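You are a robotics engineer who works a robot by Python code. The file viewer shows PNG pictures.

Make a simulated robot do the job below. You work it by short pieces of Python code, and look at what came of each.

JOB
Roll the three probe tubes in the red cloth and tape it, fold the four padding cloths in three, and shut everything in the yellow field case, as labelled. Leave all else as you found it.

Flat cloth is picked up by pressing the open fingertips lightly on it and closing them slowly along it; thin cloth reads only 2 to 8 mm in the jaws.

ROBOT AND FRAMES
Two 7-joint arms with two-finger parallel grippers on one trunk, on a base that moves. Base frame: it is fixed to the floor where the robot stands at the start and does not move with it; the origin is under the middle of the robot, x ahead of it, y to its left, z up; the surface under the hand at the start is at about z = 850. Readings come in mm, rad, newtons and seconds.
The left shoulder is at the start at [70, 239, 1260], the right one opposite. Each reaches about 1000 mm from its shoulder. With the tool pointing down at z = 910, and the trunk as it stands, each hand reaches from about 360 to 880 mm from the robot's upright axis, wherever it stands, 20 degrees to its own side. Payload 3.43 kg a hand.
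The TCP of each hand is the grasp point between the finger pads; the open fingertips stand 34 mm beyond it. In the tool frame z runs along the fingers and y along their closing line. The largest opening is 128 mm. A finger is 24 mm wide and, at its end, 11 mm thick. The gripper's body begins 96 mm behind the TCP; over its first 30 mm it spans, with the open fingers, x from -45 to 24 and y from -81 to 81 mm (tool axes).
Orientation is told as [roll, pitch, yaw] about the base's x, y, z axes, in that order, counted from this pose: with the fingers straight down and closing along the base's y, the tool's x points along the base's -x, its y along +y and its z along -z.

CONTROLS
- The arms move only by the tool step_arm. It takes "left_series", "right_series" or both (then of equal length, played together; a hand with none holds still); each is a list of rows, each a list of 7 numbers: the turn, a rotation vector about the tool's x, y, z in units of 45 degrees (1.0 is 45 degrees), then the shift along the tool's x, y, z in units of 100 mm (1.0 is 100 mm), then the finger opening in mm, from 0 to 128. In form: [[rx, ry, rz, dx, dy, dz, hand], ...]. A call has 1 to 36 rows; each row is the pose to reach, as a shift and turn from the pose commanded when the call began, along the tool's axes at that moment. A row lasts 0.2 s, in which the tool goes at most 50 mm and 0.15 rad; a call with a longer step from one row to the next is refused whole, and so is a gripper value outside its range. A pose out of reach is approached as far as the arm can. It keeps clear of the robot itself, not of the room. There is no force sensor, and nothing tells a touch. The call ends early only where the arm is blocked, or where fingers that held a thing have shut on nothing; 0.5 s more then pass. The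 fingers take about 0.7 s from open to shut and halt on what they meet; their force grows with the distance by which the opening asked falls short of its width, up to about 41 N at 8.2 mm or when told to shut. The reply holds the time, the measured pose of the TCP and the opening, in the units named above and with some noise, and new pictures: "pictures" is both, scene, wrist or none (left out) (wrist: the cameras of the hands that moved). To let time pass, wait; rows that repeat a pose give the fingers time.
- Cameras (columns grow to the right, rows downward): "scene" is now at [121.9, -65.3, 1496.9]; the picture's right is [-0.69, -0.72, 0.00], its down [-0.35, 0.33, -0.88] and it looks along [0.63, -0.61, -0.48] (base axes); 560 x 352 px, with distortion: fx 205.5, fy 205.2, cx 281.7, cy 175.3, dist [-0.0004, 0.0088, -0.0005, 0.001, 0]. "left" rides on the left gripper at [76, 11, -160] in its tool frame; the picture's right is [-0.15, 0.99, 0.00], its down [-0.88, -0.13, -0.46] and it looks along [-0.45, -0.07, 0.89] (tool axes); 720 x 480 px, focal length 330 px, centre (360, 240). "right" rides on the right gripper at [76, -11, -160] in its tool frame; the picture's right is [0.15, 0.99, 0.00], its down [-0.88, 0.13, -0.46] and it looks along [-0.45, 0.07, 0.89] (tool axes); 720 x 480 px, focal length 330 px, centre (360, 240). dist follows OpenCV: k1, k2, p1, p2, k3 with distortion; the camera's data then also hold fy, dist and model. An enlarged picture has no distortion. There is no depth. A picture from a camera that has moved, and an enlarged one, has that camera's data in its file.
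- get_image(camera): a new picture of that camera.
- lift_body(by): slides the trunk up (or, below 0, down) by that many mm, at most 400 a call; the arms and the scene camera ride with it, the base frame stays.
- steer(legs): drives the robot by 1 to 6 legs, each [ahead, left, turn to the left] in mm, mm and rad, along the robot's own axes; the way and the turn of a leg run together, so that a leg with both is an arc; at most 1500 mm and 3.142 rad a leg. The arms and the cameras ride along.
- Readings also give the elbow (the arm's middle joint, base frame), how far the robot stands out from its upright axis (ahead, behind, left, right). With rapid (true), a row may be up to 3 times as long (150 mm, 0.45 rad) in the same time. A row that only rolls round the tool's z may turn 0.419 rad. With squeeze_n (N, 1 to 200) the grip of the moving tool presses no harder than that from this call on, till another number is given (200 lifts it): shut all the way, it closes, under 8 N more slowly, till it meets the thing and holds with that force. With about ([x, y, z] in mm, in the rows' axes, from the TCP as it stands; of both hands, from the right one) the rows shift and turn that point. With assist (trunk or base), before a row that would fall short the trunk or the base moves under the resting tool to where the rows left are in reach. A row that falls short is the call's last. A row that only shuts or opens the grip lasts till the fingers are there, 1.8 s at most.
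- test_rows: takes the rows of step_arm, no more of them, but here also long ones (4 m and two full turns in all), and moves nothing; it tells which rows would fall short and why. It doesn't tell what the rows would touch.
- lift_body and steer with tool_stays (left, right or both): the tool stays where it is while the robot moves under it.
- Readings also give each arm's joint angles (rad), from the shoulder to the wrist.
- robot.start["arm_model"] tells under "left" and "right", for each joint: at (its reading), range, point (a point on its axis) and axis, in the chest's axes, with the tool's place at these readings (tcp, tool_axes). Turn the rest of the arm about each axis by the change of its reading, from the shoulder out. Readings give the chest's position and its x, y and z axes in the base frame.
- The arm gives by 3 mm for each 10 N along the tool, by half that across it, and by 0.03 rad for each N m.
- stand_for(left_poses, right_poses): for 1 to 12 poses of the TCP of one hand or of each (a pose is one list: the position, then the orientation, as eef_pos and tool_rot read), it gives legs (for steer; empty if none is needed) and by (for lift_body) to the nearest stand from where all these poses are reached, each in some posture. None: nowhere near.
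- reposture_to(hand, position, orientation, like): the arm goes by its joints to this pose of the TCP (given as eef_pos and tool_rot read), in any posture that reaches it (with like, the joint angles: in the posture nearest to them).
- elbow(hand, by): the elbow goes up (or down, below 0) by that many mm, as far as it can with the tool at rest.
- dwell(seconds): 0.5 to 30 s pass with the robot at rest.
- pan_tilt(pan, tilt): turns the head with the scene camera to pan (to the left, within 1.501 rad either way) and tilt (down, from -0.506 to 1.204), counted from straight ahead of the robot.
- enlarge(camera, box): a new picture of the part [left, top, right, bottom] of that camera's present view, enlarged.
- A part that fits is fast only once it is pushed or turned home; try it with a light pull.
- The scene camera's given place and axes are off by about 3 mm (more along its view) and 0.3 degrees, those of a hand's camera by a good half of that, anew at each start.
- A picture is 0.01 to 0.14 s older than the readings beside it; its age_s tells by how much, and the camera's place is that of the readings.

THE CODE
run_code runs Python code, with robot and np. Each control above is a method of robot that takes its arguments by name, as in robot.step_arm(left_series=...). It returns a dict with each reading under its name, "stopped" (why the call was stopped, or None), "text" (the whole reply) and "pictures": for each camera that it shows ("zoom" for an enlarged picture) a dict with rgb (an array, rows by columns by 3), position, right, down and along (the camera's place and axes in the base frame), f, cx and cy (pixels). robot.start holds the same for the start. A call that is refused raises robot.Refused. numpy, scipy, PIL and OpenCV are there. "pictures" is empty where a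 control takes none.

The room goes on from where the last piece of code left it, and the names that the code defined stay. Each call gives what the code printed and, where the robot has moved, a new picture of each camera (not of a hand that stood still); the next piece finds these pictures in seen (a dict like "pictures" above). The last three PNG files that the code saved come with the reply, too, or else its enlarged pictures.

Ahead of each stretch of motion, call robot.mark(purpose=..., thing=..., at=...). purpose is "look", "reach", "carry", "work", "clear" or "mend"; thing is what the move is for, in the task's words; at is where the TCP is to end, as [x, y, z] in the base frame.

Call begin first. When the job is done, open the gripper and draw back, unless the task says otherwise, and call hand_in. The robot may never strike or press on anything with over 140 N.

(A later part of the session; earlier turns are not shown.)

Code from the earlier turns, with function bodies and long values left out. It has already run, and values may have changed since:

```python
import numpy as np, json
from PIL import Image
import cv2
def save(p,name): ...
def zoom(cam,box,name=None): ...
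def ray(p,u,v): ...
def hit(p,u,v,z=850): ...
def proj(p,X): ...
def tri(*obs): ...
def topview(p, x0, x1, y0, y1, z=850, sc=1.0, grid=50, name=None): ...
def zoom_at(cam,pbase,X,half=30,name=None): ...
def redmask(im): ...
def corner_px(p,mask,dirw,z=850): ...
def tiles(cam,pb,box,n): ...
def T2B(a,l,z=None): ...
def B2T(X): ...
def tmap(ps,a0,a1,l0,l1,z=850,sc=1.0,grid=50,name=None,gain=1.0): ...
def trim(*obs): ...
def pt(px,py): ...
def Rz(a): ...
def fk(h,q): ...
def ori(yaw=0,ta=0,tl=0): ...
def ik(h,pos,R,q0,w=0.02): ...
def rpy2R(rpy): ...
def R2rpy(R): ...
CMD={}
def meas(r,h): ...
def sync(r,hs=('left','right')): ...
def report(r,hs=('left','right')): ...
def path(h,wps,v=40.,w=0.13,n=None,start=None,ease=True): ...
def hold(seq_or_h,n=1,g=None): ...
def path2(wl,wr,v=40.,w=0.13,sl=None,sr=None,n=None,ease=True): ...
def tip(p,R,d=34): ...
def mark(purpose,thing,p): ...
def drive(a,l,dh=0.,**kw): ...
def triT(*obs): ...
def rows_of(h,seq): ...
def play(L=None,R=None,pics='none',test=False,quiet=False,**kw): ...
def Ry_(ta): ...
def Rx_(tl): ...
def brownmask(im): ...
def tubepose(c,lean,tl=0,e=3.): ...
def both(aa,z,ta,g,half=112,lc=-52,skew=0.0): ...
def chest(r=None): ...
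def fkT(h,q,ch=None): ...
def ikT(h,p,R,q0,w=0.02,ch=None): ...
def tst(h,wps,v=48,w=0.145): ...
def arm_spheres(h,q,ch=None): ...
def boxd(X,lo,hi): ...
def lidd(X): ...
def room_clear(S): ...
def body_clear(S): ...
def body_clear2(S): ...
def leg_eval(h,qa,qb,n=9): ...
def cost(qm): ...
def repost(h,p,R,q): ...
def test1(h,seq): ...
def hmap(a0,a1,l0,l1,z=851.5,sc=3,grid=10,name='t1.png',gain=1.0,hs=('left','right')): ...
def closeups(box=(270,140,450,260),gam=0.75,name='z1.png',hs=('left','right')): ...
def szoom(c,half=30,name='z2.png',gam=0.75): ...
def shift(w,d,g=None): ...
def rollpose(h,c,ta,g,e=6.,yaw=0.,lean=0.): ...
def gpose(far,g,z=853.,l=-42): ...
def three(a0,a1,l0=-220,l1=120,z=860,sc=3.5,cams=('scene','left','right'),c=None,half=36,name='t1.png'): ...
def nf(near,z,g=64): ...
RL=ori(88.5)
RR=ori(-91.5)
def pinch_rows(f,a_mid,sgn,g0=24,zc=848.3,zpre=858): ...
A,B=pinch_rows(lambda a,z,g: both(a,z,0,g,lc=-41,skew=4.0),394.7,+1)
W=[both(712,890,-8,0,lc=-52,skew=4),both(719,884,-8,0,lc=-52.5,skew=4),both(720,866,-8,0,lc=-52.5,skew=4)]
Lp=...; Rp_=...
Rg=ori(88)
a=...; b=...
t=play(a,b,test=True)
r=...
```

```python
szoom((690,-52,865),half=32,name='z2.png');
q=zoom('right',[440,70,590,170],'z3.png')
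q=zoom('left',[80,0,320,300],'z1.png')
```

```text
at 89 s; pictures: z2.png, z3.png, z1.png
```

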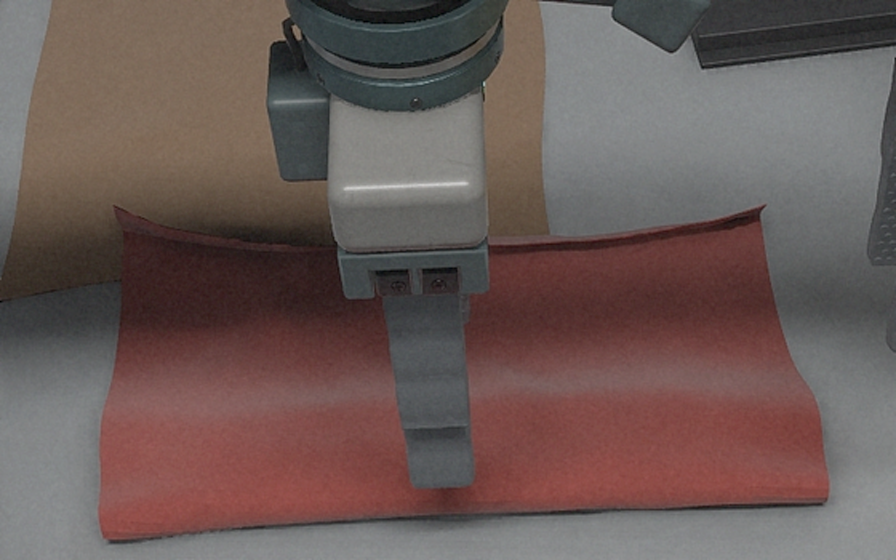

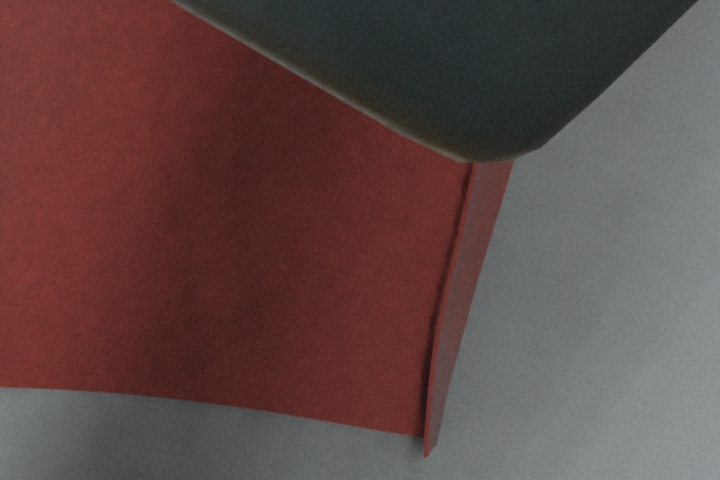

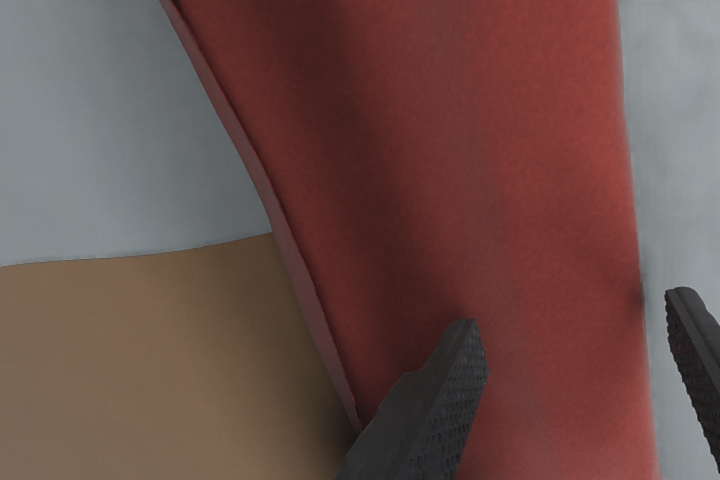

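```python
R0y=ori(-2)
def rp(a,z,l=-50): return (tip((a,l,z),R0y),R0y,128.)
mark('reach','roll in the red cloth',rp(615,866)[0])
a,b=path2([(tip((608,-49,905),ori(45)),ori(45),100),rp(615,892),rp(615,874),rp(615,865.5)],[((500,-262,1020),RR,24)],v=25,w=0.14)
t=play(a,b,test=True)
if 'every row' in t['text']:
    r=play(a,b)
    szoom((610,-52,865),half=36,name='z2.png');
```

```text
14 rows: every row is in reach
t 92.8 stopped None | base [ 16.22 -57.56] 0.004 chest z 1257.8
  left T [616.27 -50.31 900.2 ] err [ 1.27 -0.31  0.7 ] rot err 0.005 grip 128.0 elbow [ 509.  246. 1266.] q [ 1.62  0.21 -1.97  1.58 -1.52  1.18 -1.84]
  right T [ 500.09 -263.06 1020.8 ] err [ 0.09 -1.06  0.8 ] rot err 0.006 grip 24.6 elbow [ 402. -584. 1213.] q [ 1.41  0.81 -1.36  2.21 -1.61  1.71 -0.16]
at 93 s; pictures: scene, right, left, z2.png
```

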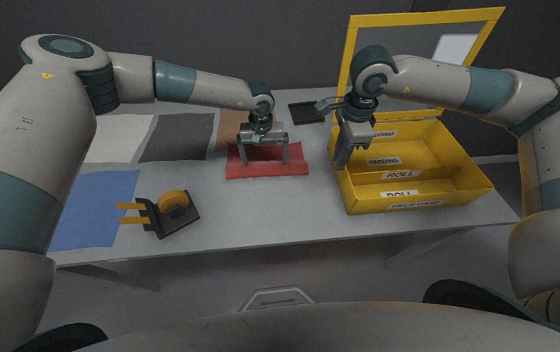

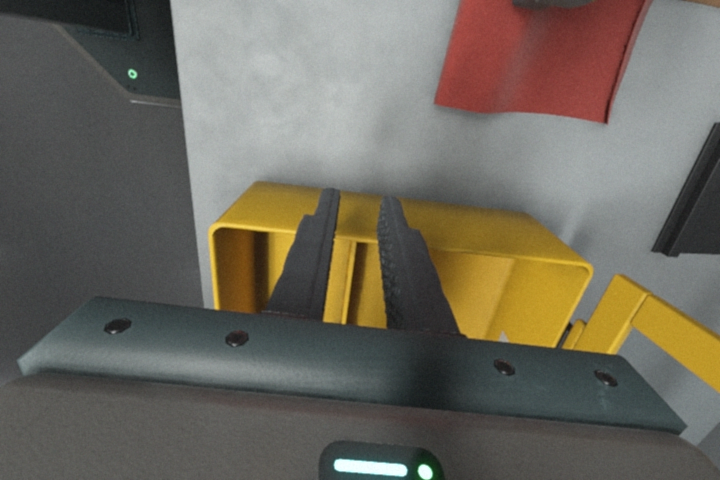

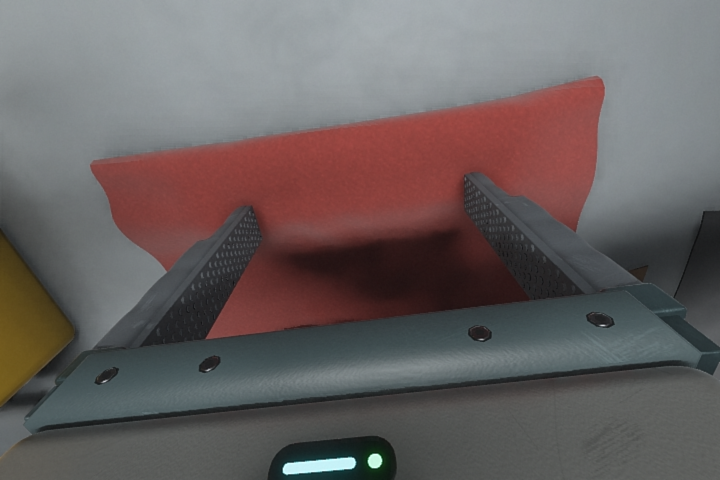

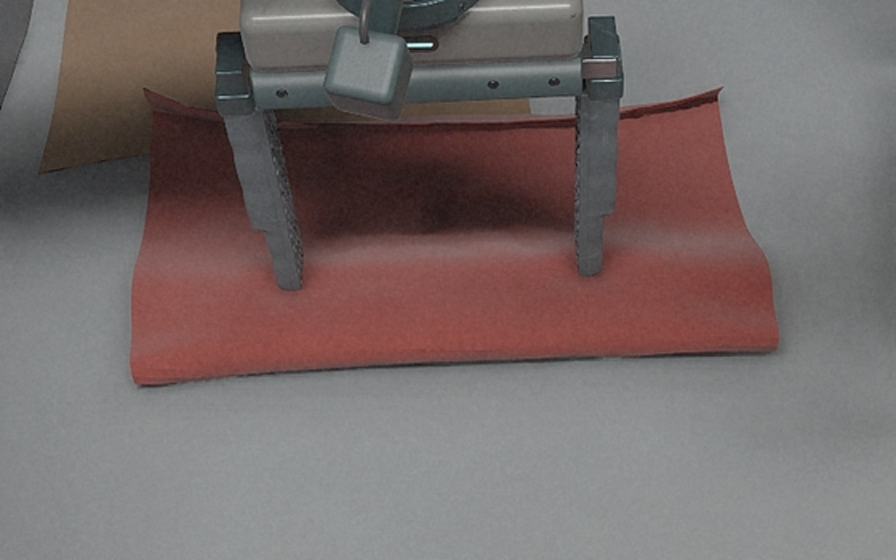

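```python
mark('work','roll in the red cloth',rp(530,864)[0])
a=[rp(615,864)]; a+=path('left',[rp(583,864,-49)],v=6,start=a[-1])
r=play(L=a)
szoom((600,-52,865),half=36,name='z2.png');
P=three(520,730,z=860,sc=2.5,cams=('left','right'))
```

```text
t 94.5 stopped None | base [ 16.22 -57.56] 0.004 chest z 1257.8
  left T [585.21 -49.71 900.2 ] err [ 2.21 -0.71  2.2 ] rot err 0.003 grip 128.0 elbow [ 508.  254. 1270.] q [ 1.63  0.23 -1.98  1.69 -1.56  1.17 -1.74]
left [ 510.02  -36.22 1059.7 ]
right [ 490.1  -186.87 1180.9 ]
at 95 s; pictures: scene, left, z2.png, t1.png
```

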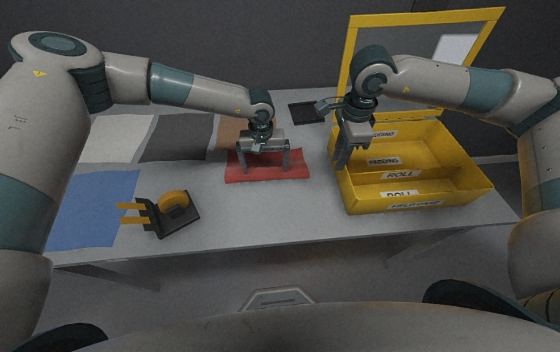

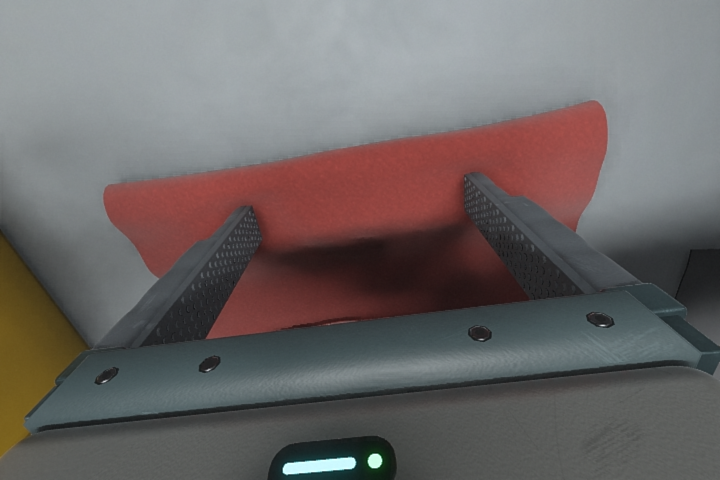

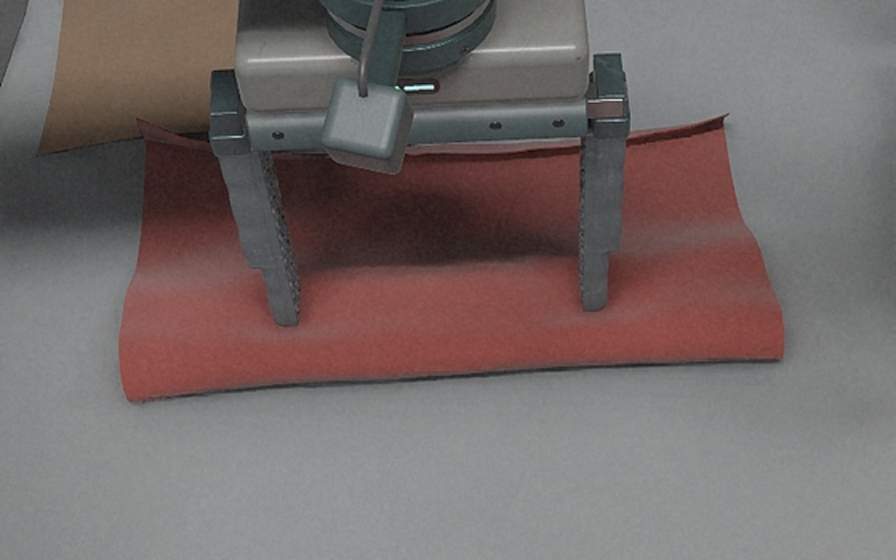

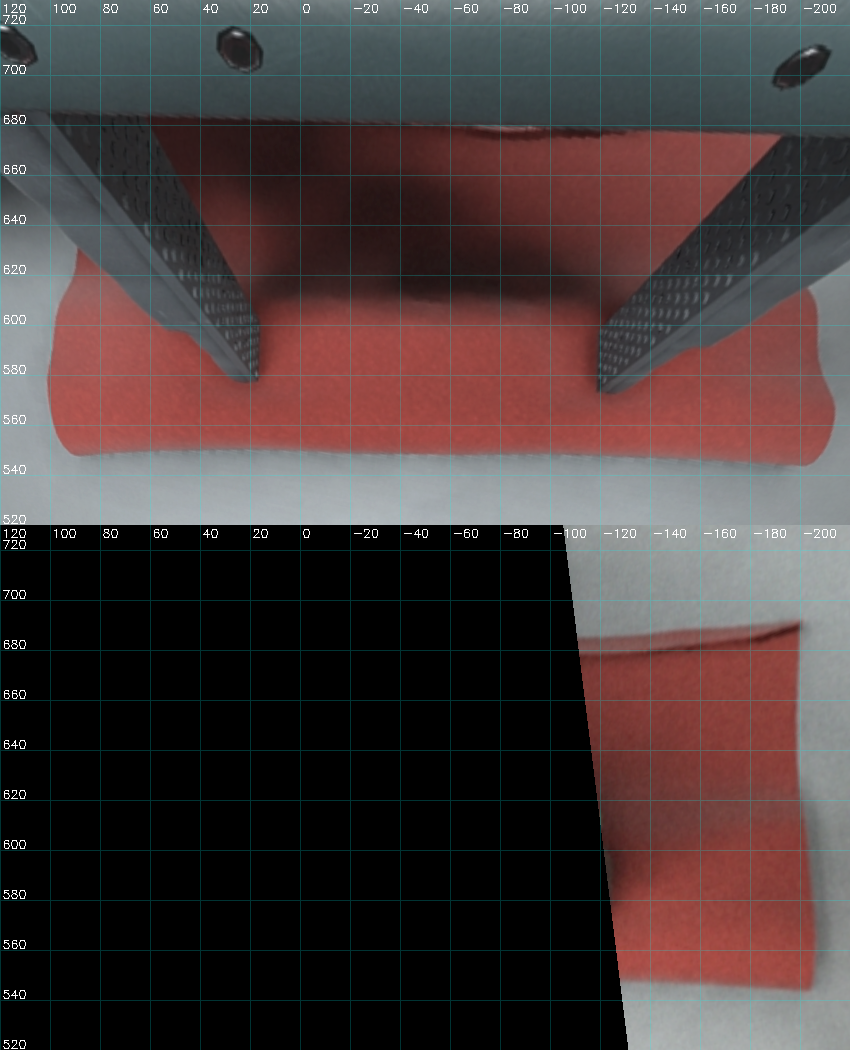

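```python
a=path('left',[rp(535,864,-47.5)],v=8)
r=play(L=a)
szoom((570,-52,865),half=36,name='z2.png');
P=three(490,680,z=860,sc=2.5,cams=('left','right'))
```

```text
t 96.3 stopped None | base [ 16.22 -57.56] 0.004 chest z 1258.5
  left T [537.01 -48.07 900.1 ] err [ 2.01 -0.57  2.1 ] rot err 0.003 grip 128.0 elbow [ 507.  260. 1278.] q [ 1.65  0.24 -2.01  1.85 -1.62  1.15 -1.58]
left [ 461.59  -34.86 1059.7 ]
right [ 490.1  -186.87 1180.3 ]
at 97 s; pictures: scene, left, z2.png, t1.png
```

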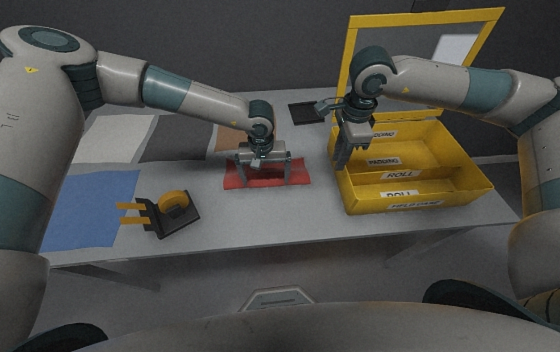

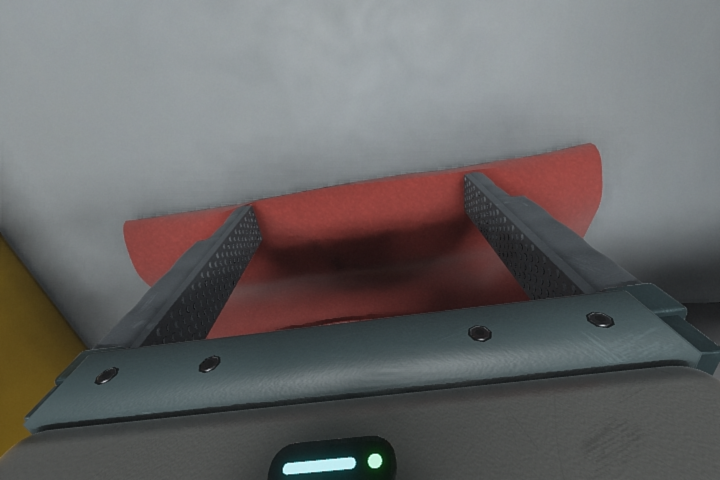

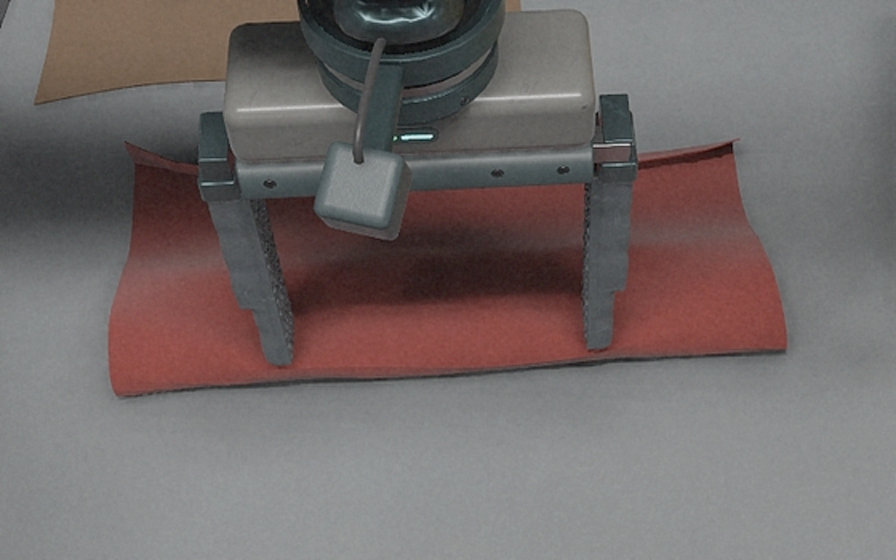

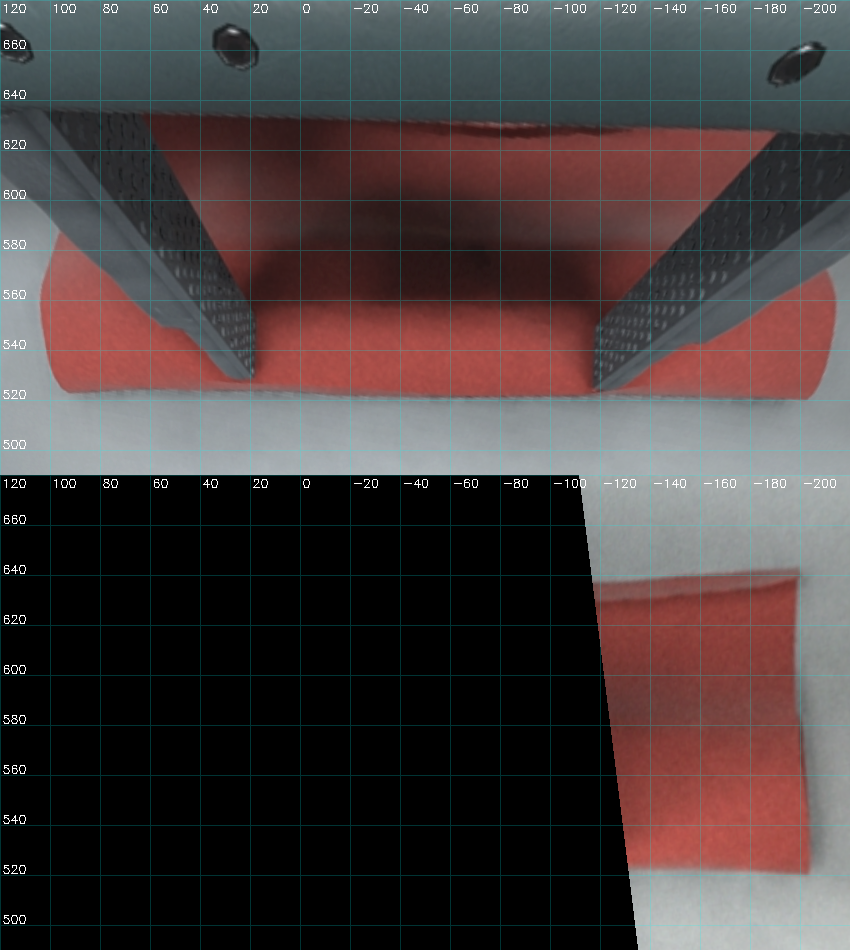

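```python
def stroke(a0,a1,l0,l1,zp=864.3):
    cur=CMD['left'][0]
    sq=path('left',[rp(cur[0]+4,882,l0),rp(a0-4,886,l0),rp(a0,872,l0),rp(a0,zp,l0)],v=18)
    sq+=path('left',[rp(a1,zp,l1)],v=10,start=sq[-1])
    return sq
mark('work','roll in the red cloth',rp(496,864)[0])
r=play(L=stroke(574,496,-49,-47))
szoom((530,-52,865),half=36,name='z2.png');
P=three(450,620,z=860,sc=2.5,cams=('left','right'))
```

```text
t 99.8 stopped None | base [ 16.22 -57.56] 0.004 chest z 1259.0
  left T [498.49 -47.94 900.5 ] err [ 2.49 -0.94  2.2 ] rot err 0.003 grip 128.0 elbow [ 507.  261. 1279.] q [ 1.65  0.25 -2.01  1.96 -1.67  1.15 -1.46]
left [ 423.31  -34.45 1060.2 ]
right [ 490.1  -186.87 1180.3 ]
at 100 s; pictures: scene, left, z2.png, t1.png
```

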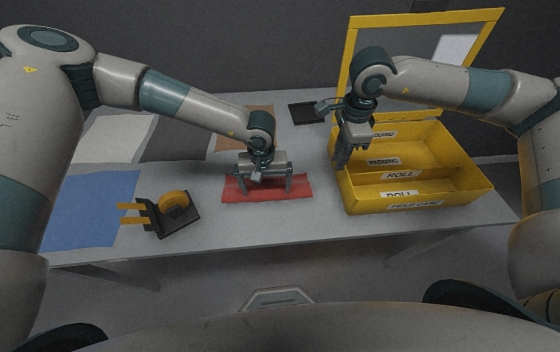

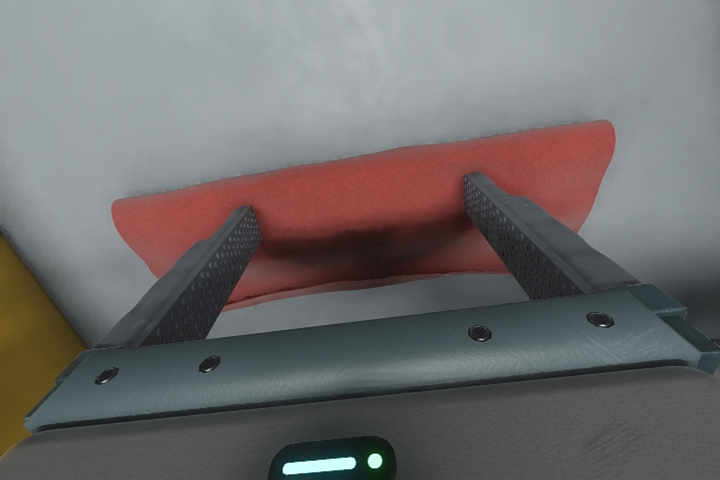

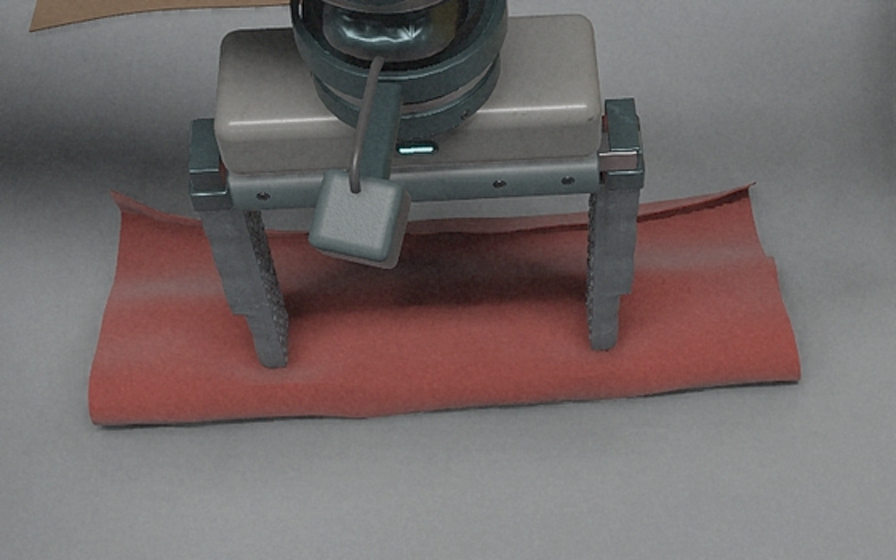

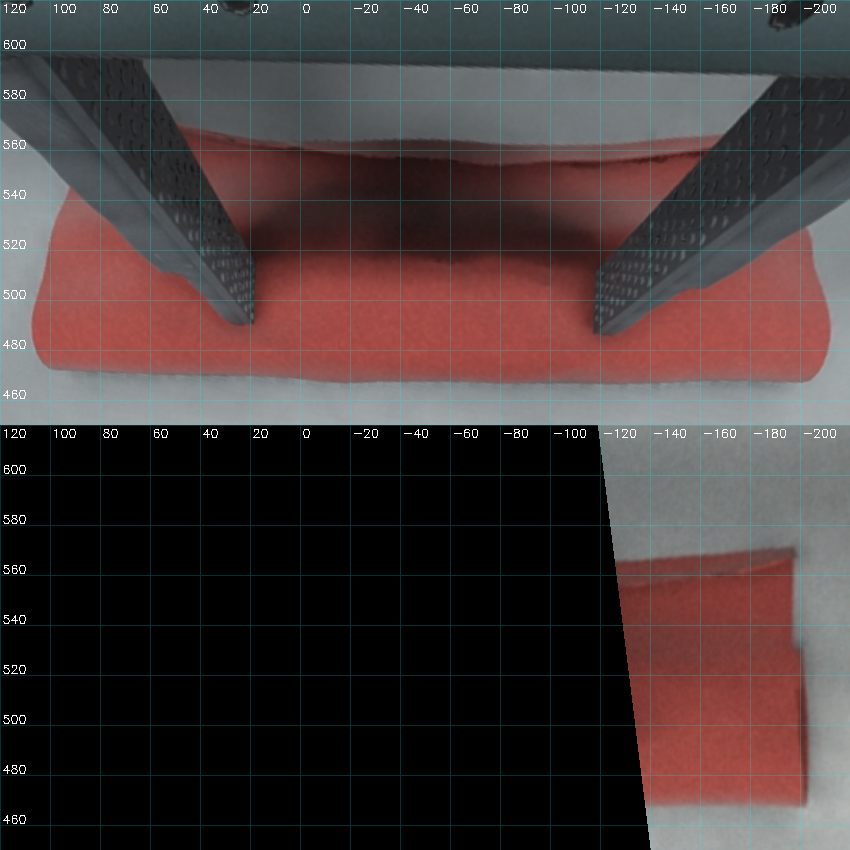

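```python
r=play(L=path('left',[rp(460,864.3,-46)],v=7))
szoom((490,-52,865),half=38,name='z2.png');
P=three(410,580,z=860,sc=2.5,cams=('left','right'))
```

```text
t 101.5 stopped None | base [ 16.22 -57.56] 0.004 chest z 1259.0
  left T [462.41 -47.21 900.6 ] err [ 2.41 -1.21  2.3 ] rot err 0.004 grip 128.0 elbow [ 508.  258. 1278.] q [ 1.65  0.24 -2.02  2.07 -1.72  1.16 -1.34]
left [ 387.32  -33.7  1060.3 ]
right [ 490.1  -186.87 1180.3 ]
at 102 s; pictures: scene, left, z2.png, t1.png
```

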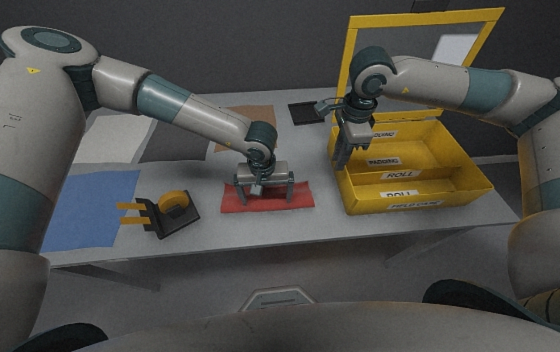

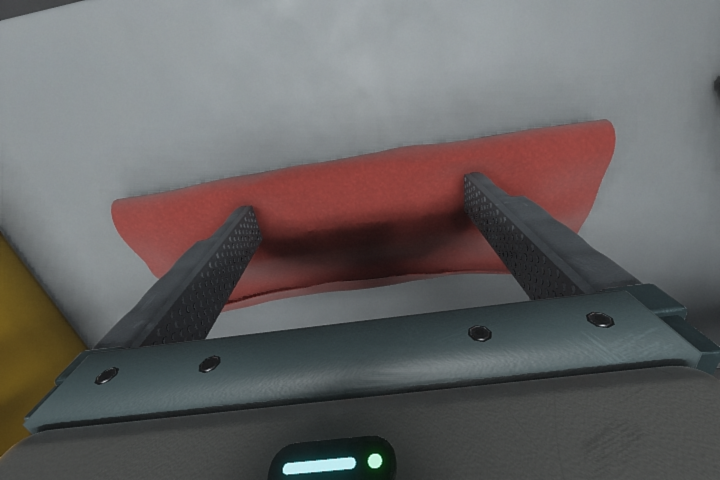

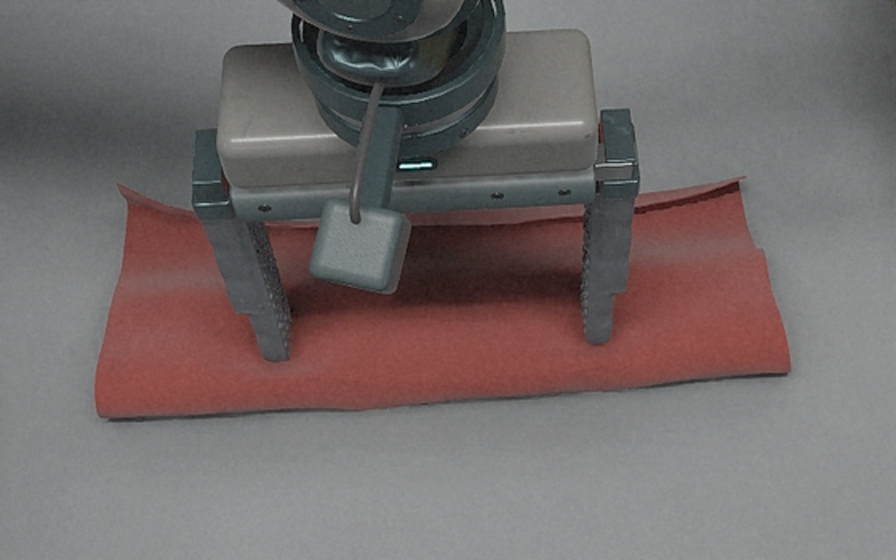

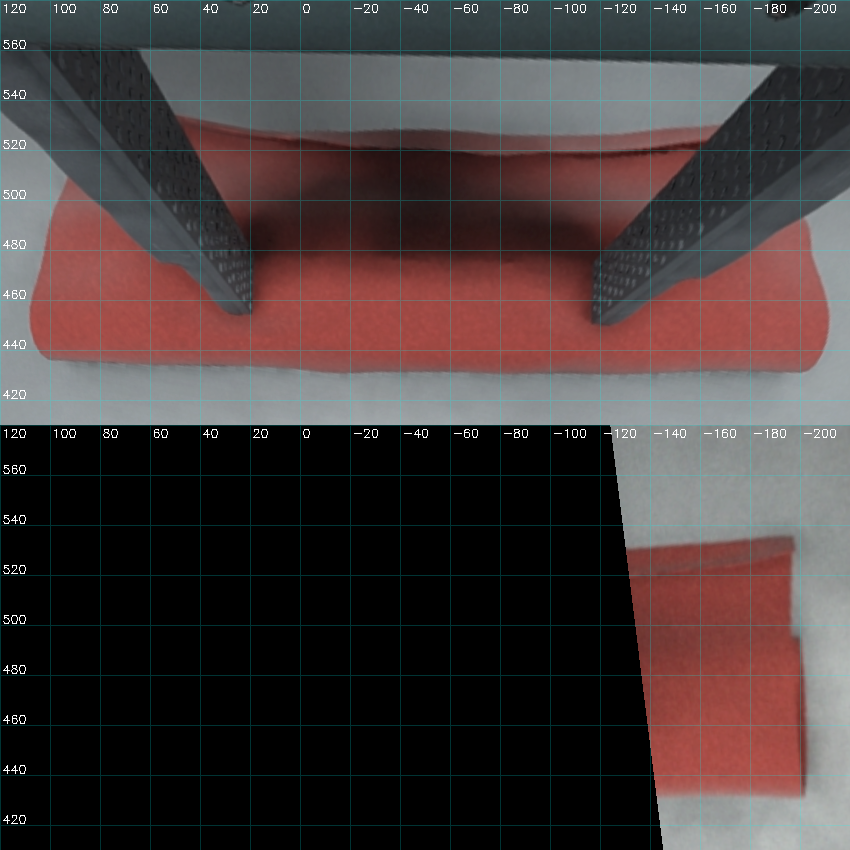

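```python
# tape strips: free end centre, root centre
FE=np.array([426.0,336.8,979.2]); FR=np.array([446.1,298.8,924.5])
NE=np.array([382.1,312.7,979.5]); NR=np.array([402.5,275.3,924.4])
def tape_R(d,wdir):
    z=-d/np.linalg.norm(d); x=-(wdir-z*(wdir@z)); x/=np.linalg.norm(x); return np.stack([x,np.cross(z,x),z],1)
wdir=np.array([20.9,11.0,0]); wdir/=np.linalg.norm(wdir)
dF=(FE-FR)/np.linalg.norm(FE-FR); RT=tape_R(dF,wdir); print(dF,RT)
preT=(tip(FE+dF*55,RT),RT,30.)
RRg=ori(-91)
def rg(far,g,z=853.,l=-50,R=RRg): return (tip((far-g/2,l,z),R),R,g)
a=path('left',[rp(462,895,-40),((440,140,1040),ori(12,0,-12),80),preT],v=45,w=0.13)
b=path('right',[((485,-200,1000),RRg,50),rg(506,84,920,-70),rg(506,84,880),rg(506,84)],v=32,w=0.13)
b=hold('right',4)+b
play(a,b,test=True)
p_,R_=tip(FE-dF*14,RT),RT
play(L=a+path('left',[(p_,R_)],start=a[-1]),test=True)
```

```text
[-0.29  0.55  0.79] [[-0.88 -0.37  0.29]
 [-0.47  0.7  -0.55]
 [-0.   -0.62 -0.79]]
14 rows: every row is in reach
16 rows: every row is in reach
at 102 s; pictures: scene
```

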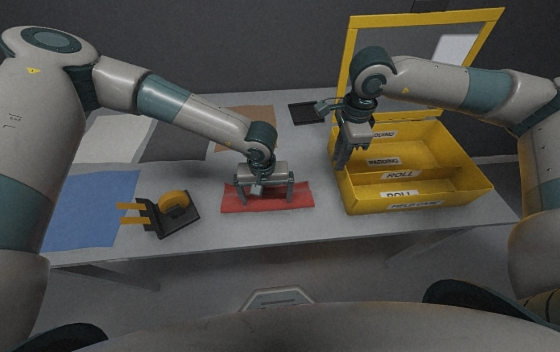

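```python
a=path('left',[rp(462,900,-42),((440,150,1075),ori(12,0,-12),70),preT],v=45,w=0.13)
mark('reach','roll in the red cloth',rg(506,84)[0])
r=play(a,b)
szoom((480,-52,865),half=38,name='z2.png');
P=three(400,560,z=860,sc=2.5,cams=('right',))
```

```text
t 106.3 stopped None | base [ 16.22 -57.56] 0.004 chest z 1258.8
  left T [ 400.59  385.12 1049.4 ] err [ 0.3  -0.29  0.22] rot err 0.004 grip 28.8 elbow [   5.  603. 1218.] q [ 1.93  1.85 -1.91  2.21 -1.18  1.14 -2.37]
  right T [464.15 -50.77 888.6 ] err [ 0.15 -0.77  1.6 ] rot err 0.006 grip 83.5 elbow [ 481. -392. 1117.] q [ 1.22  0.3  -1.56  2.03 -1.91  1.62  0.16]
right [ 453.35   24.97 1048.9 ]
at 106 s; pictures: scene, right, left, z2.png, t1.png
```

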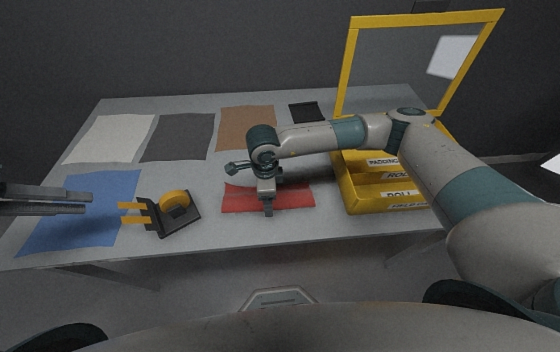

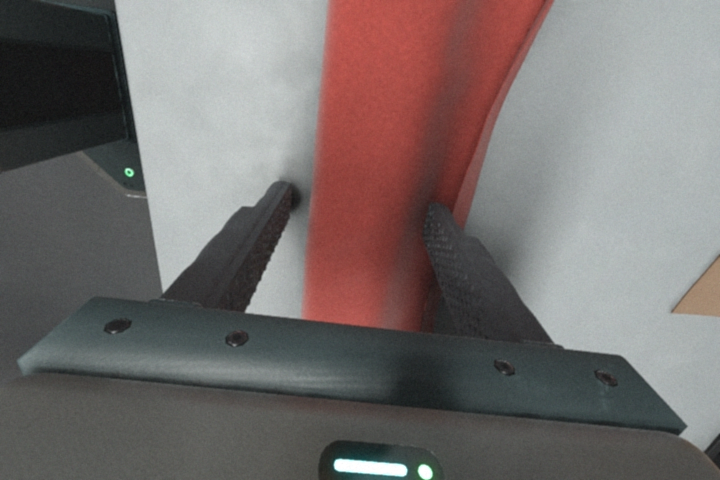

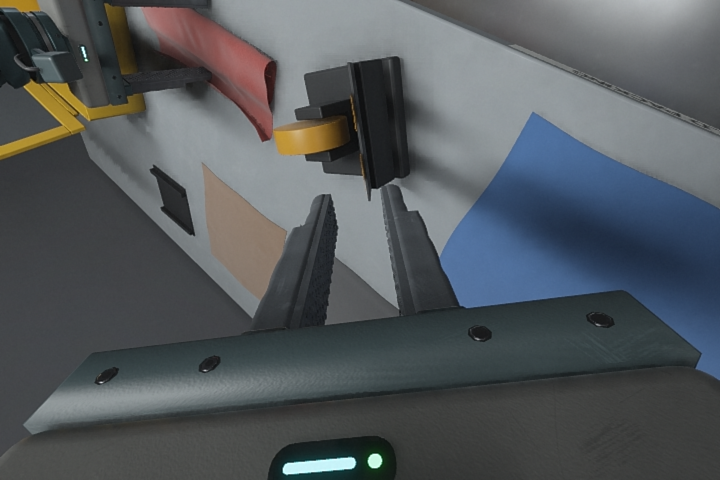

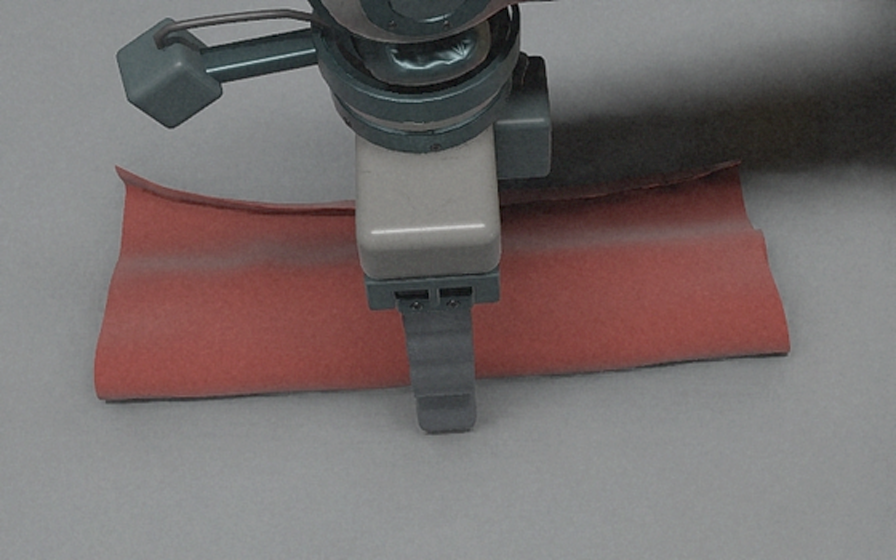

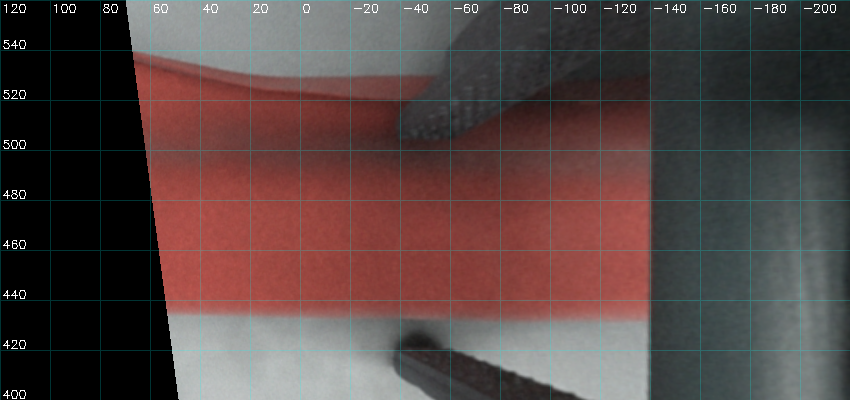

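```python
def endview(name='z1.png',c=(470,80,862),half=42,gam=0.6):
    p=robot.get_image(camera='left')['pictures']['left']
    q=zoom_at('left',p,T2B(*c),half=half)
    im=np.rot90(q['rgb'],-1)
    im=cv2.resize(im,None,fx=1.3,fy=1.3,interpolation=cv2.INTER_CUBIC)
    Image.fromarray((255*(im/255.)**gam).astype(np.uint8)).save(name); return q
endview();
```

```text
at 106 s; pictures: z1.png
```

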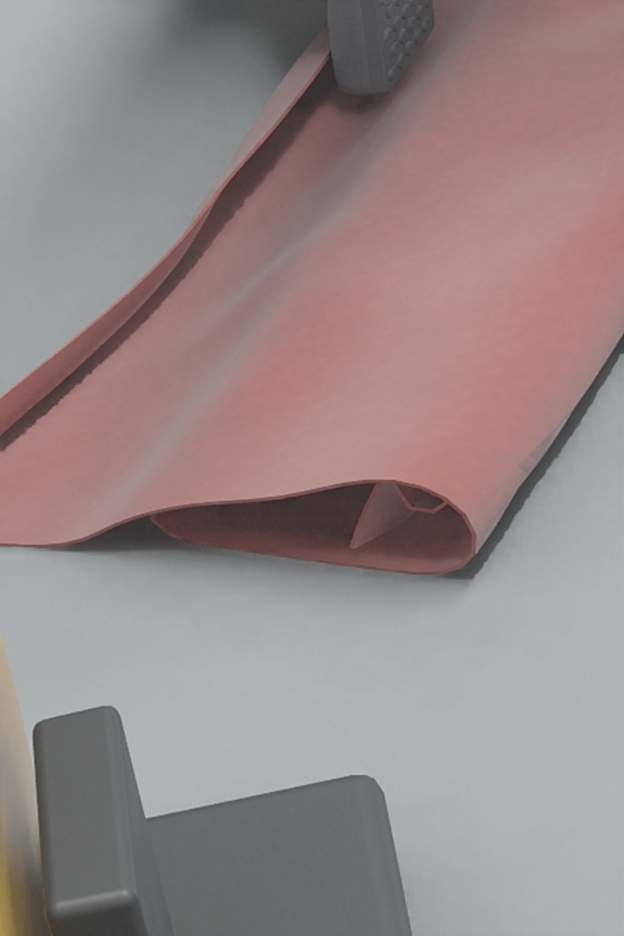

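```python
mark('mend','tail of the red cloth',rg(531,3,852.3)[0])
b=path('right',[rg(508,80,884),rg(530,26,886),rg(534,24,868),rg(534,24,852.0)],v=16)
b+=[rg(533,18,852),rg(532,12,852),rg(532,6,852)]; p_,R_,_=rg(532,3,852); b+=[(p_,R_,0.)]*2
r=play(R=b)
q=zoom('right',[270,120,450,240],'z2.png')
endview(c=(490,40,862),half=50);
```

```text
t 109.9 stopped None | base [ 16.22 -57.56] 0.004 chest z 1258.8
  right T [530.43 -50.16 887.6 ] err [-0.07 -0.16  1.6 ] rot err 0.002 grip 16.6 elbow [ 485. -388. 1128.] q [ 1.25  0.3  -1.54  1.84 -1.88  1.59 -0.02]
at 110 s; pictures: scene, right, z2.png, z1.png
```

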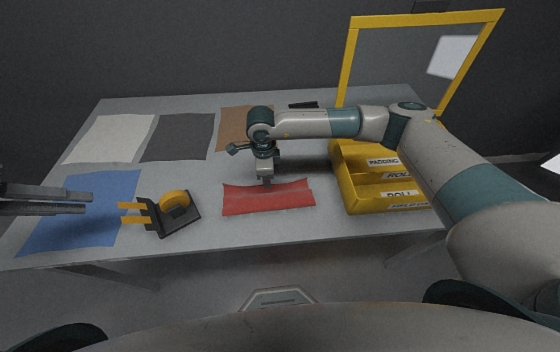

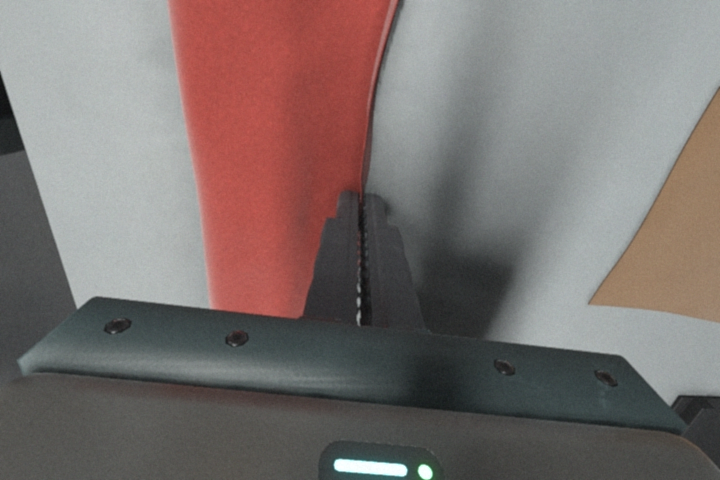

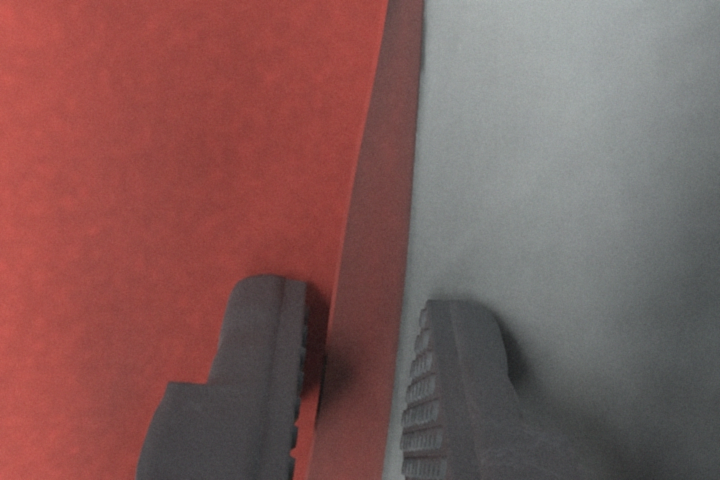

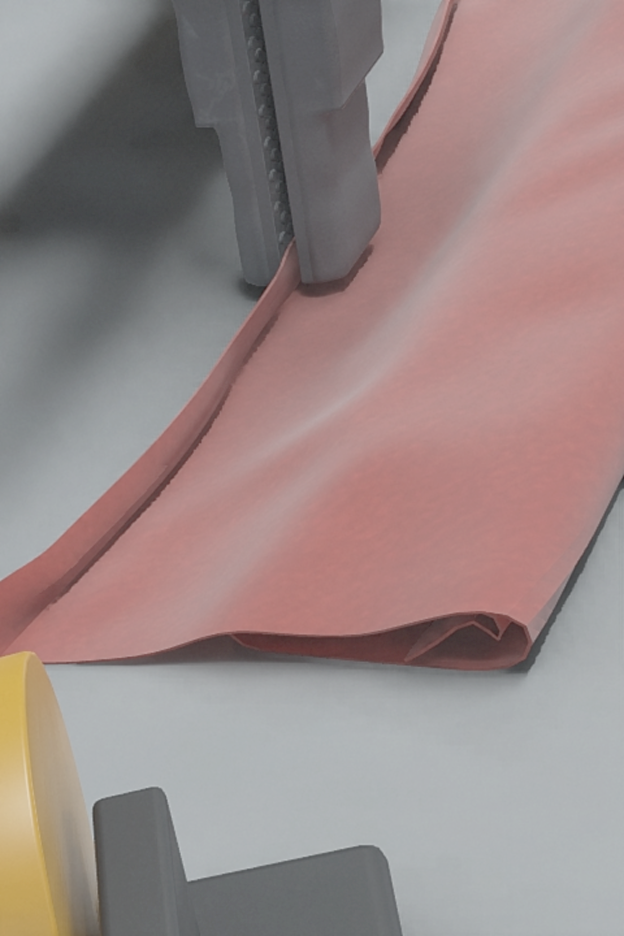

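```python
def rt(a,z,ta,g=0.,l=-50):
    R=Ry_(ta)@RRg; return (tip((a,l,z),R),R,g)
mark('mend','tail of the red cloth',rt(650,922,-20)[0])
b=path('right',[rt(532,866,-3),rt(540,893,-10),rt(575,912,-16,l=-51),rt(612,920,-20,l=-52)],v=10,w=0.06)
r=play(R=b)
endview(c=(510,60,870),half=55);
szoom((530,-52,865),half=42,name='z2.png');
```

```text
t 113.8 stopped None | base [ 16.22 -57.56] 0.004 chest z 1258.8
  right T [623.71 -52.34 953.2 ] err [ 0.08 -0.34  1.25] rot err 0.001 grip 1.9 elbow [ 506. -332. 1173.] q [ 1.36  0.16 -1.42  1.23 -1.5   1.77 -0.47]
at 114 s; pictures: scene, right, z1.png, z2.png
```

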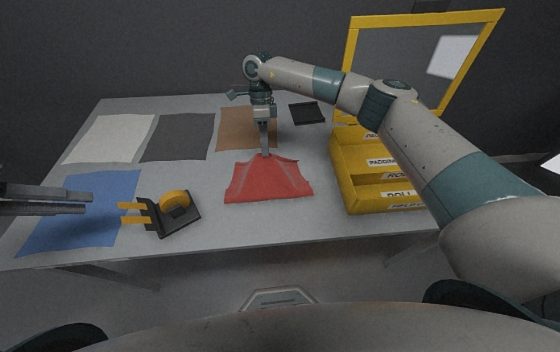

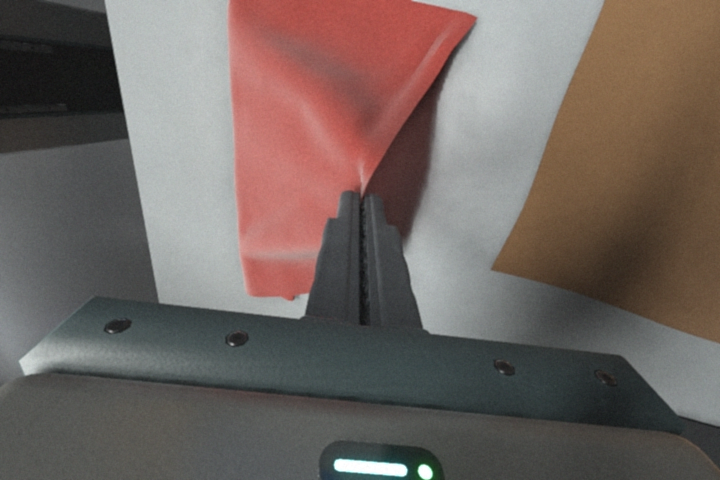

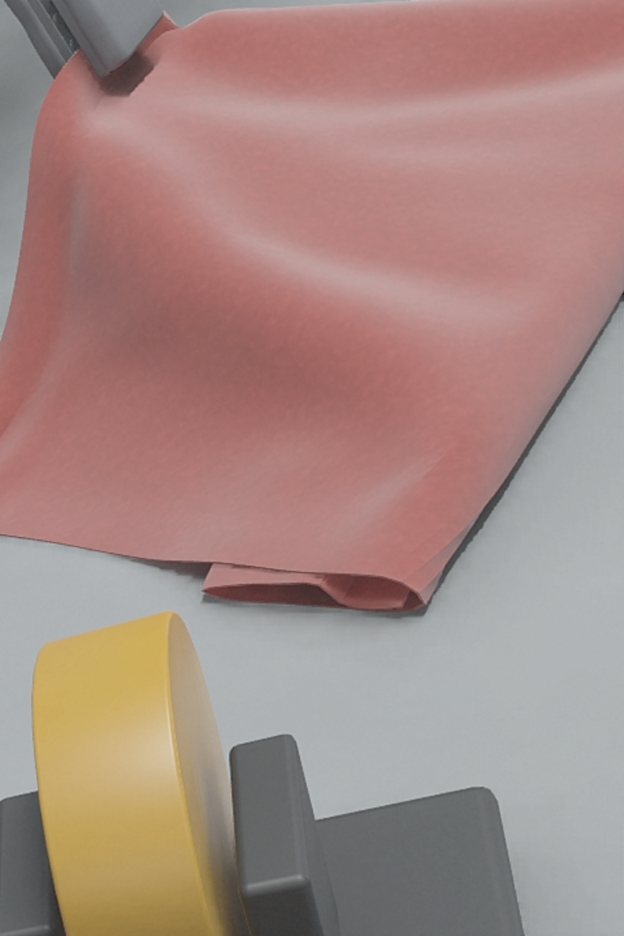

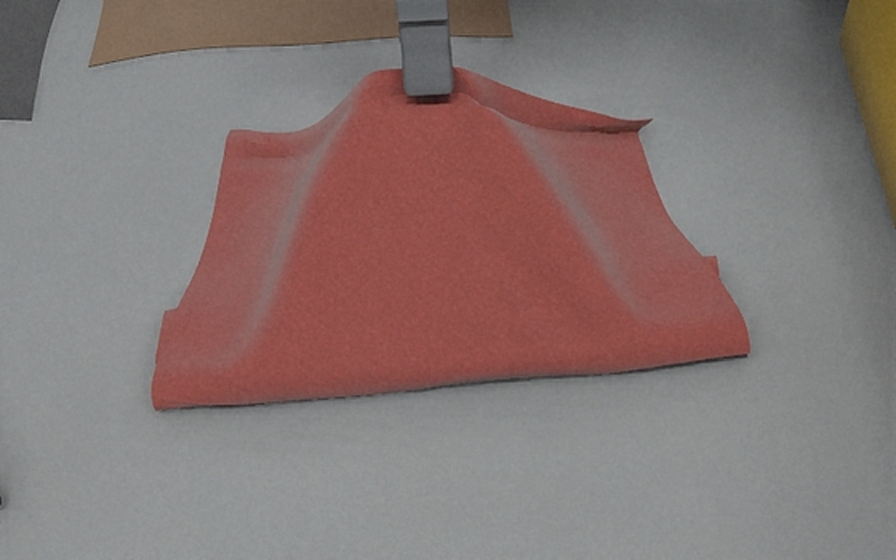

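```python
P=three(440,660,z=857,sc=2.5,cams=('scene','right'),half=42)
q=endview(c=(500,95,858),half=22,name='z1.png')
```

```text
scene [ 142.71  -60.25 1459.1 ]
right [ 668.09   24.28 1106.7 ]
at 114 s; pictures: t1.png, z1.png
```

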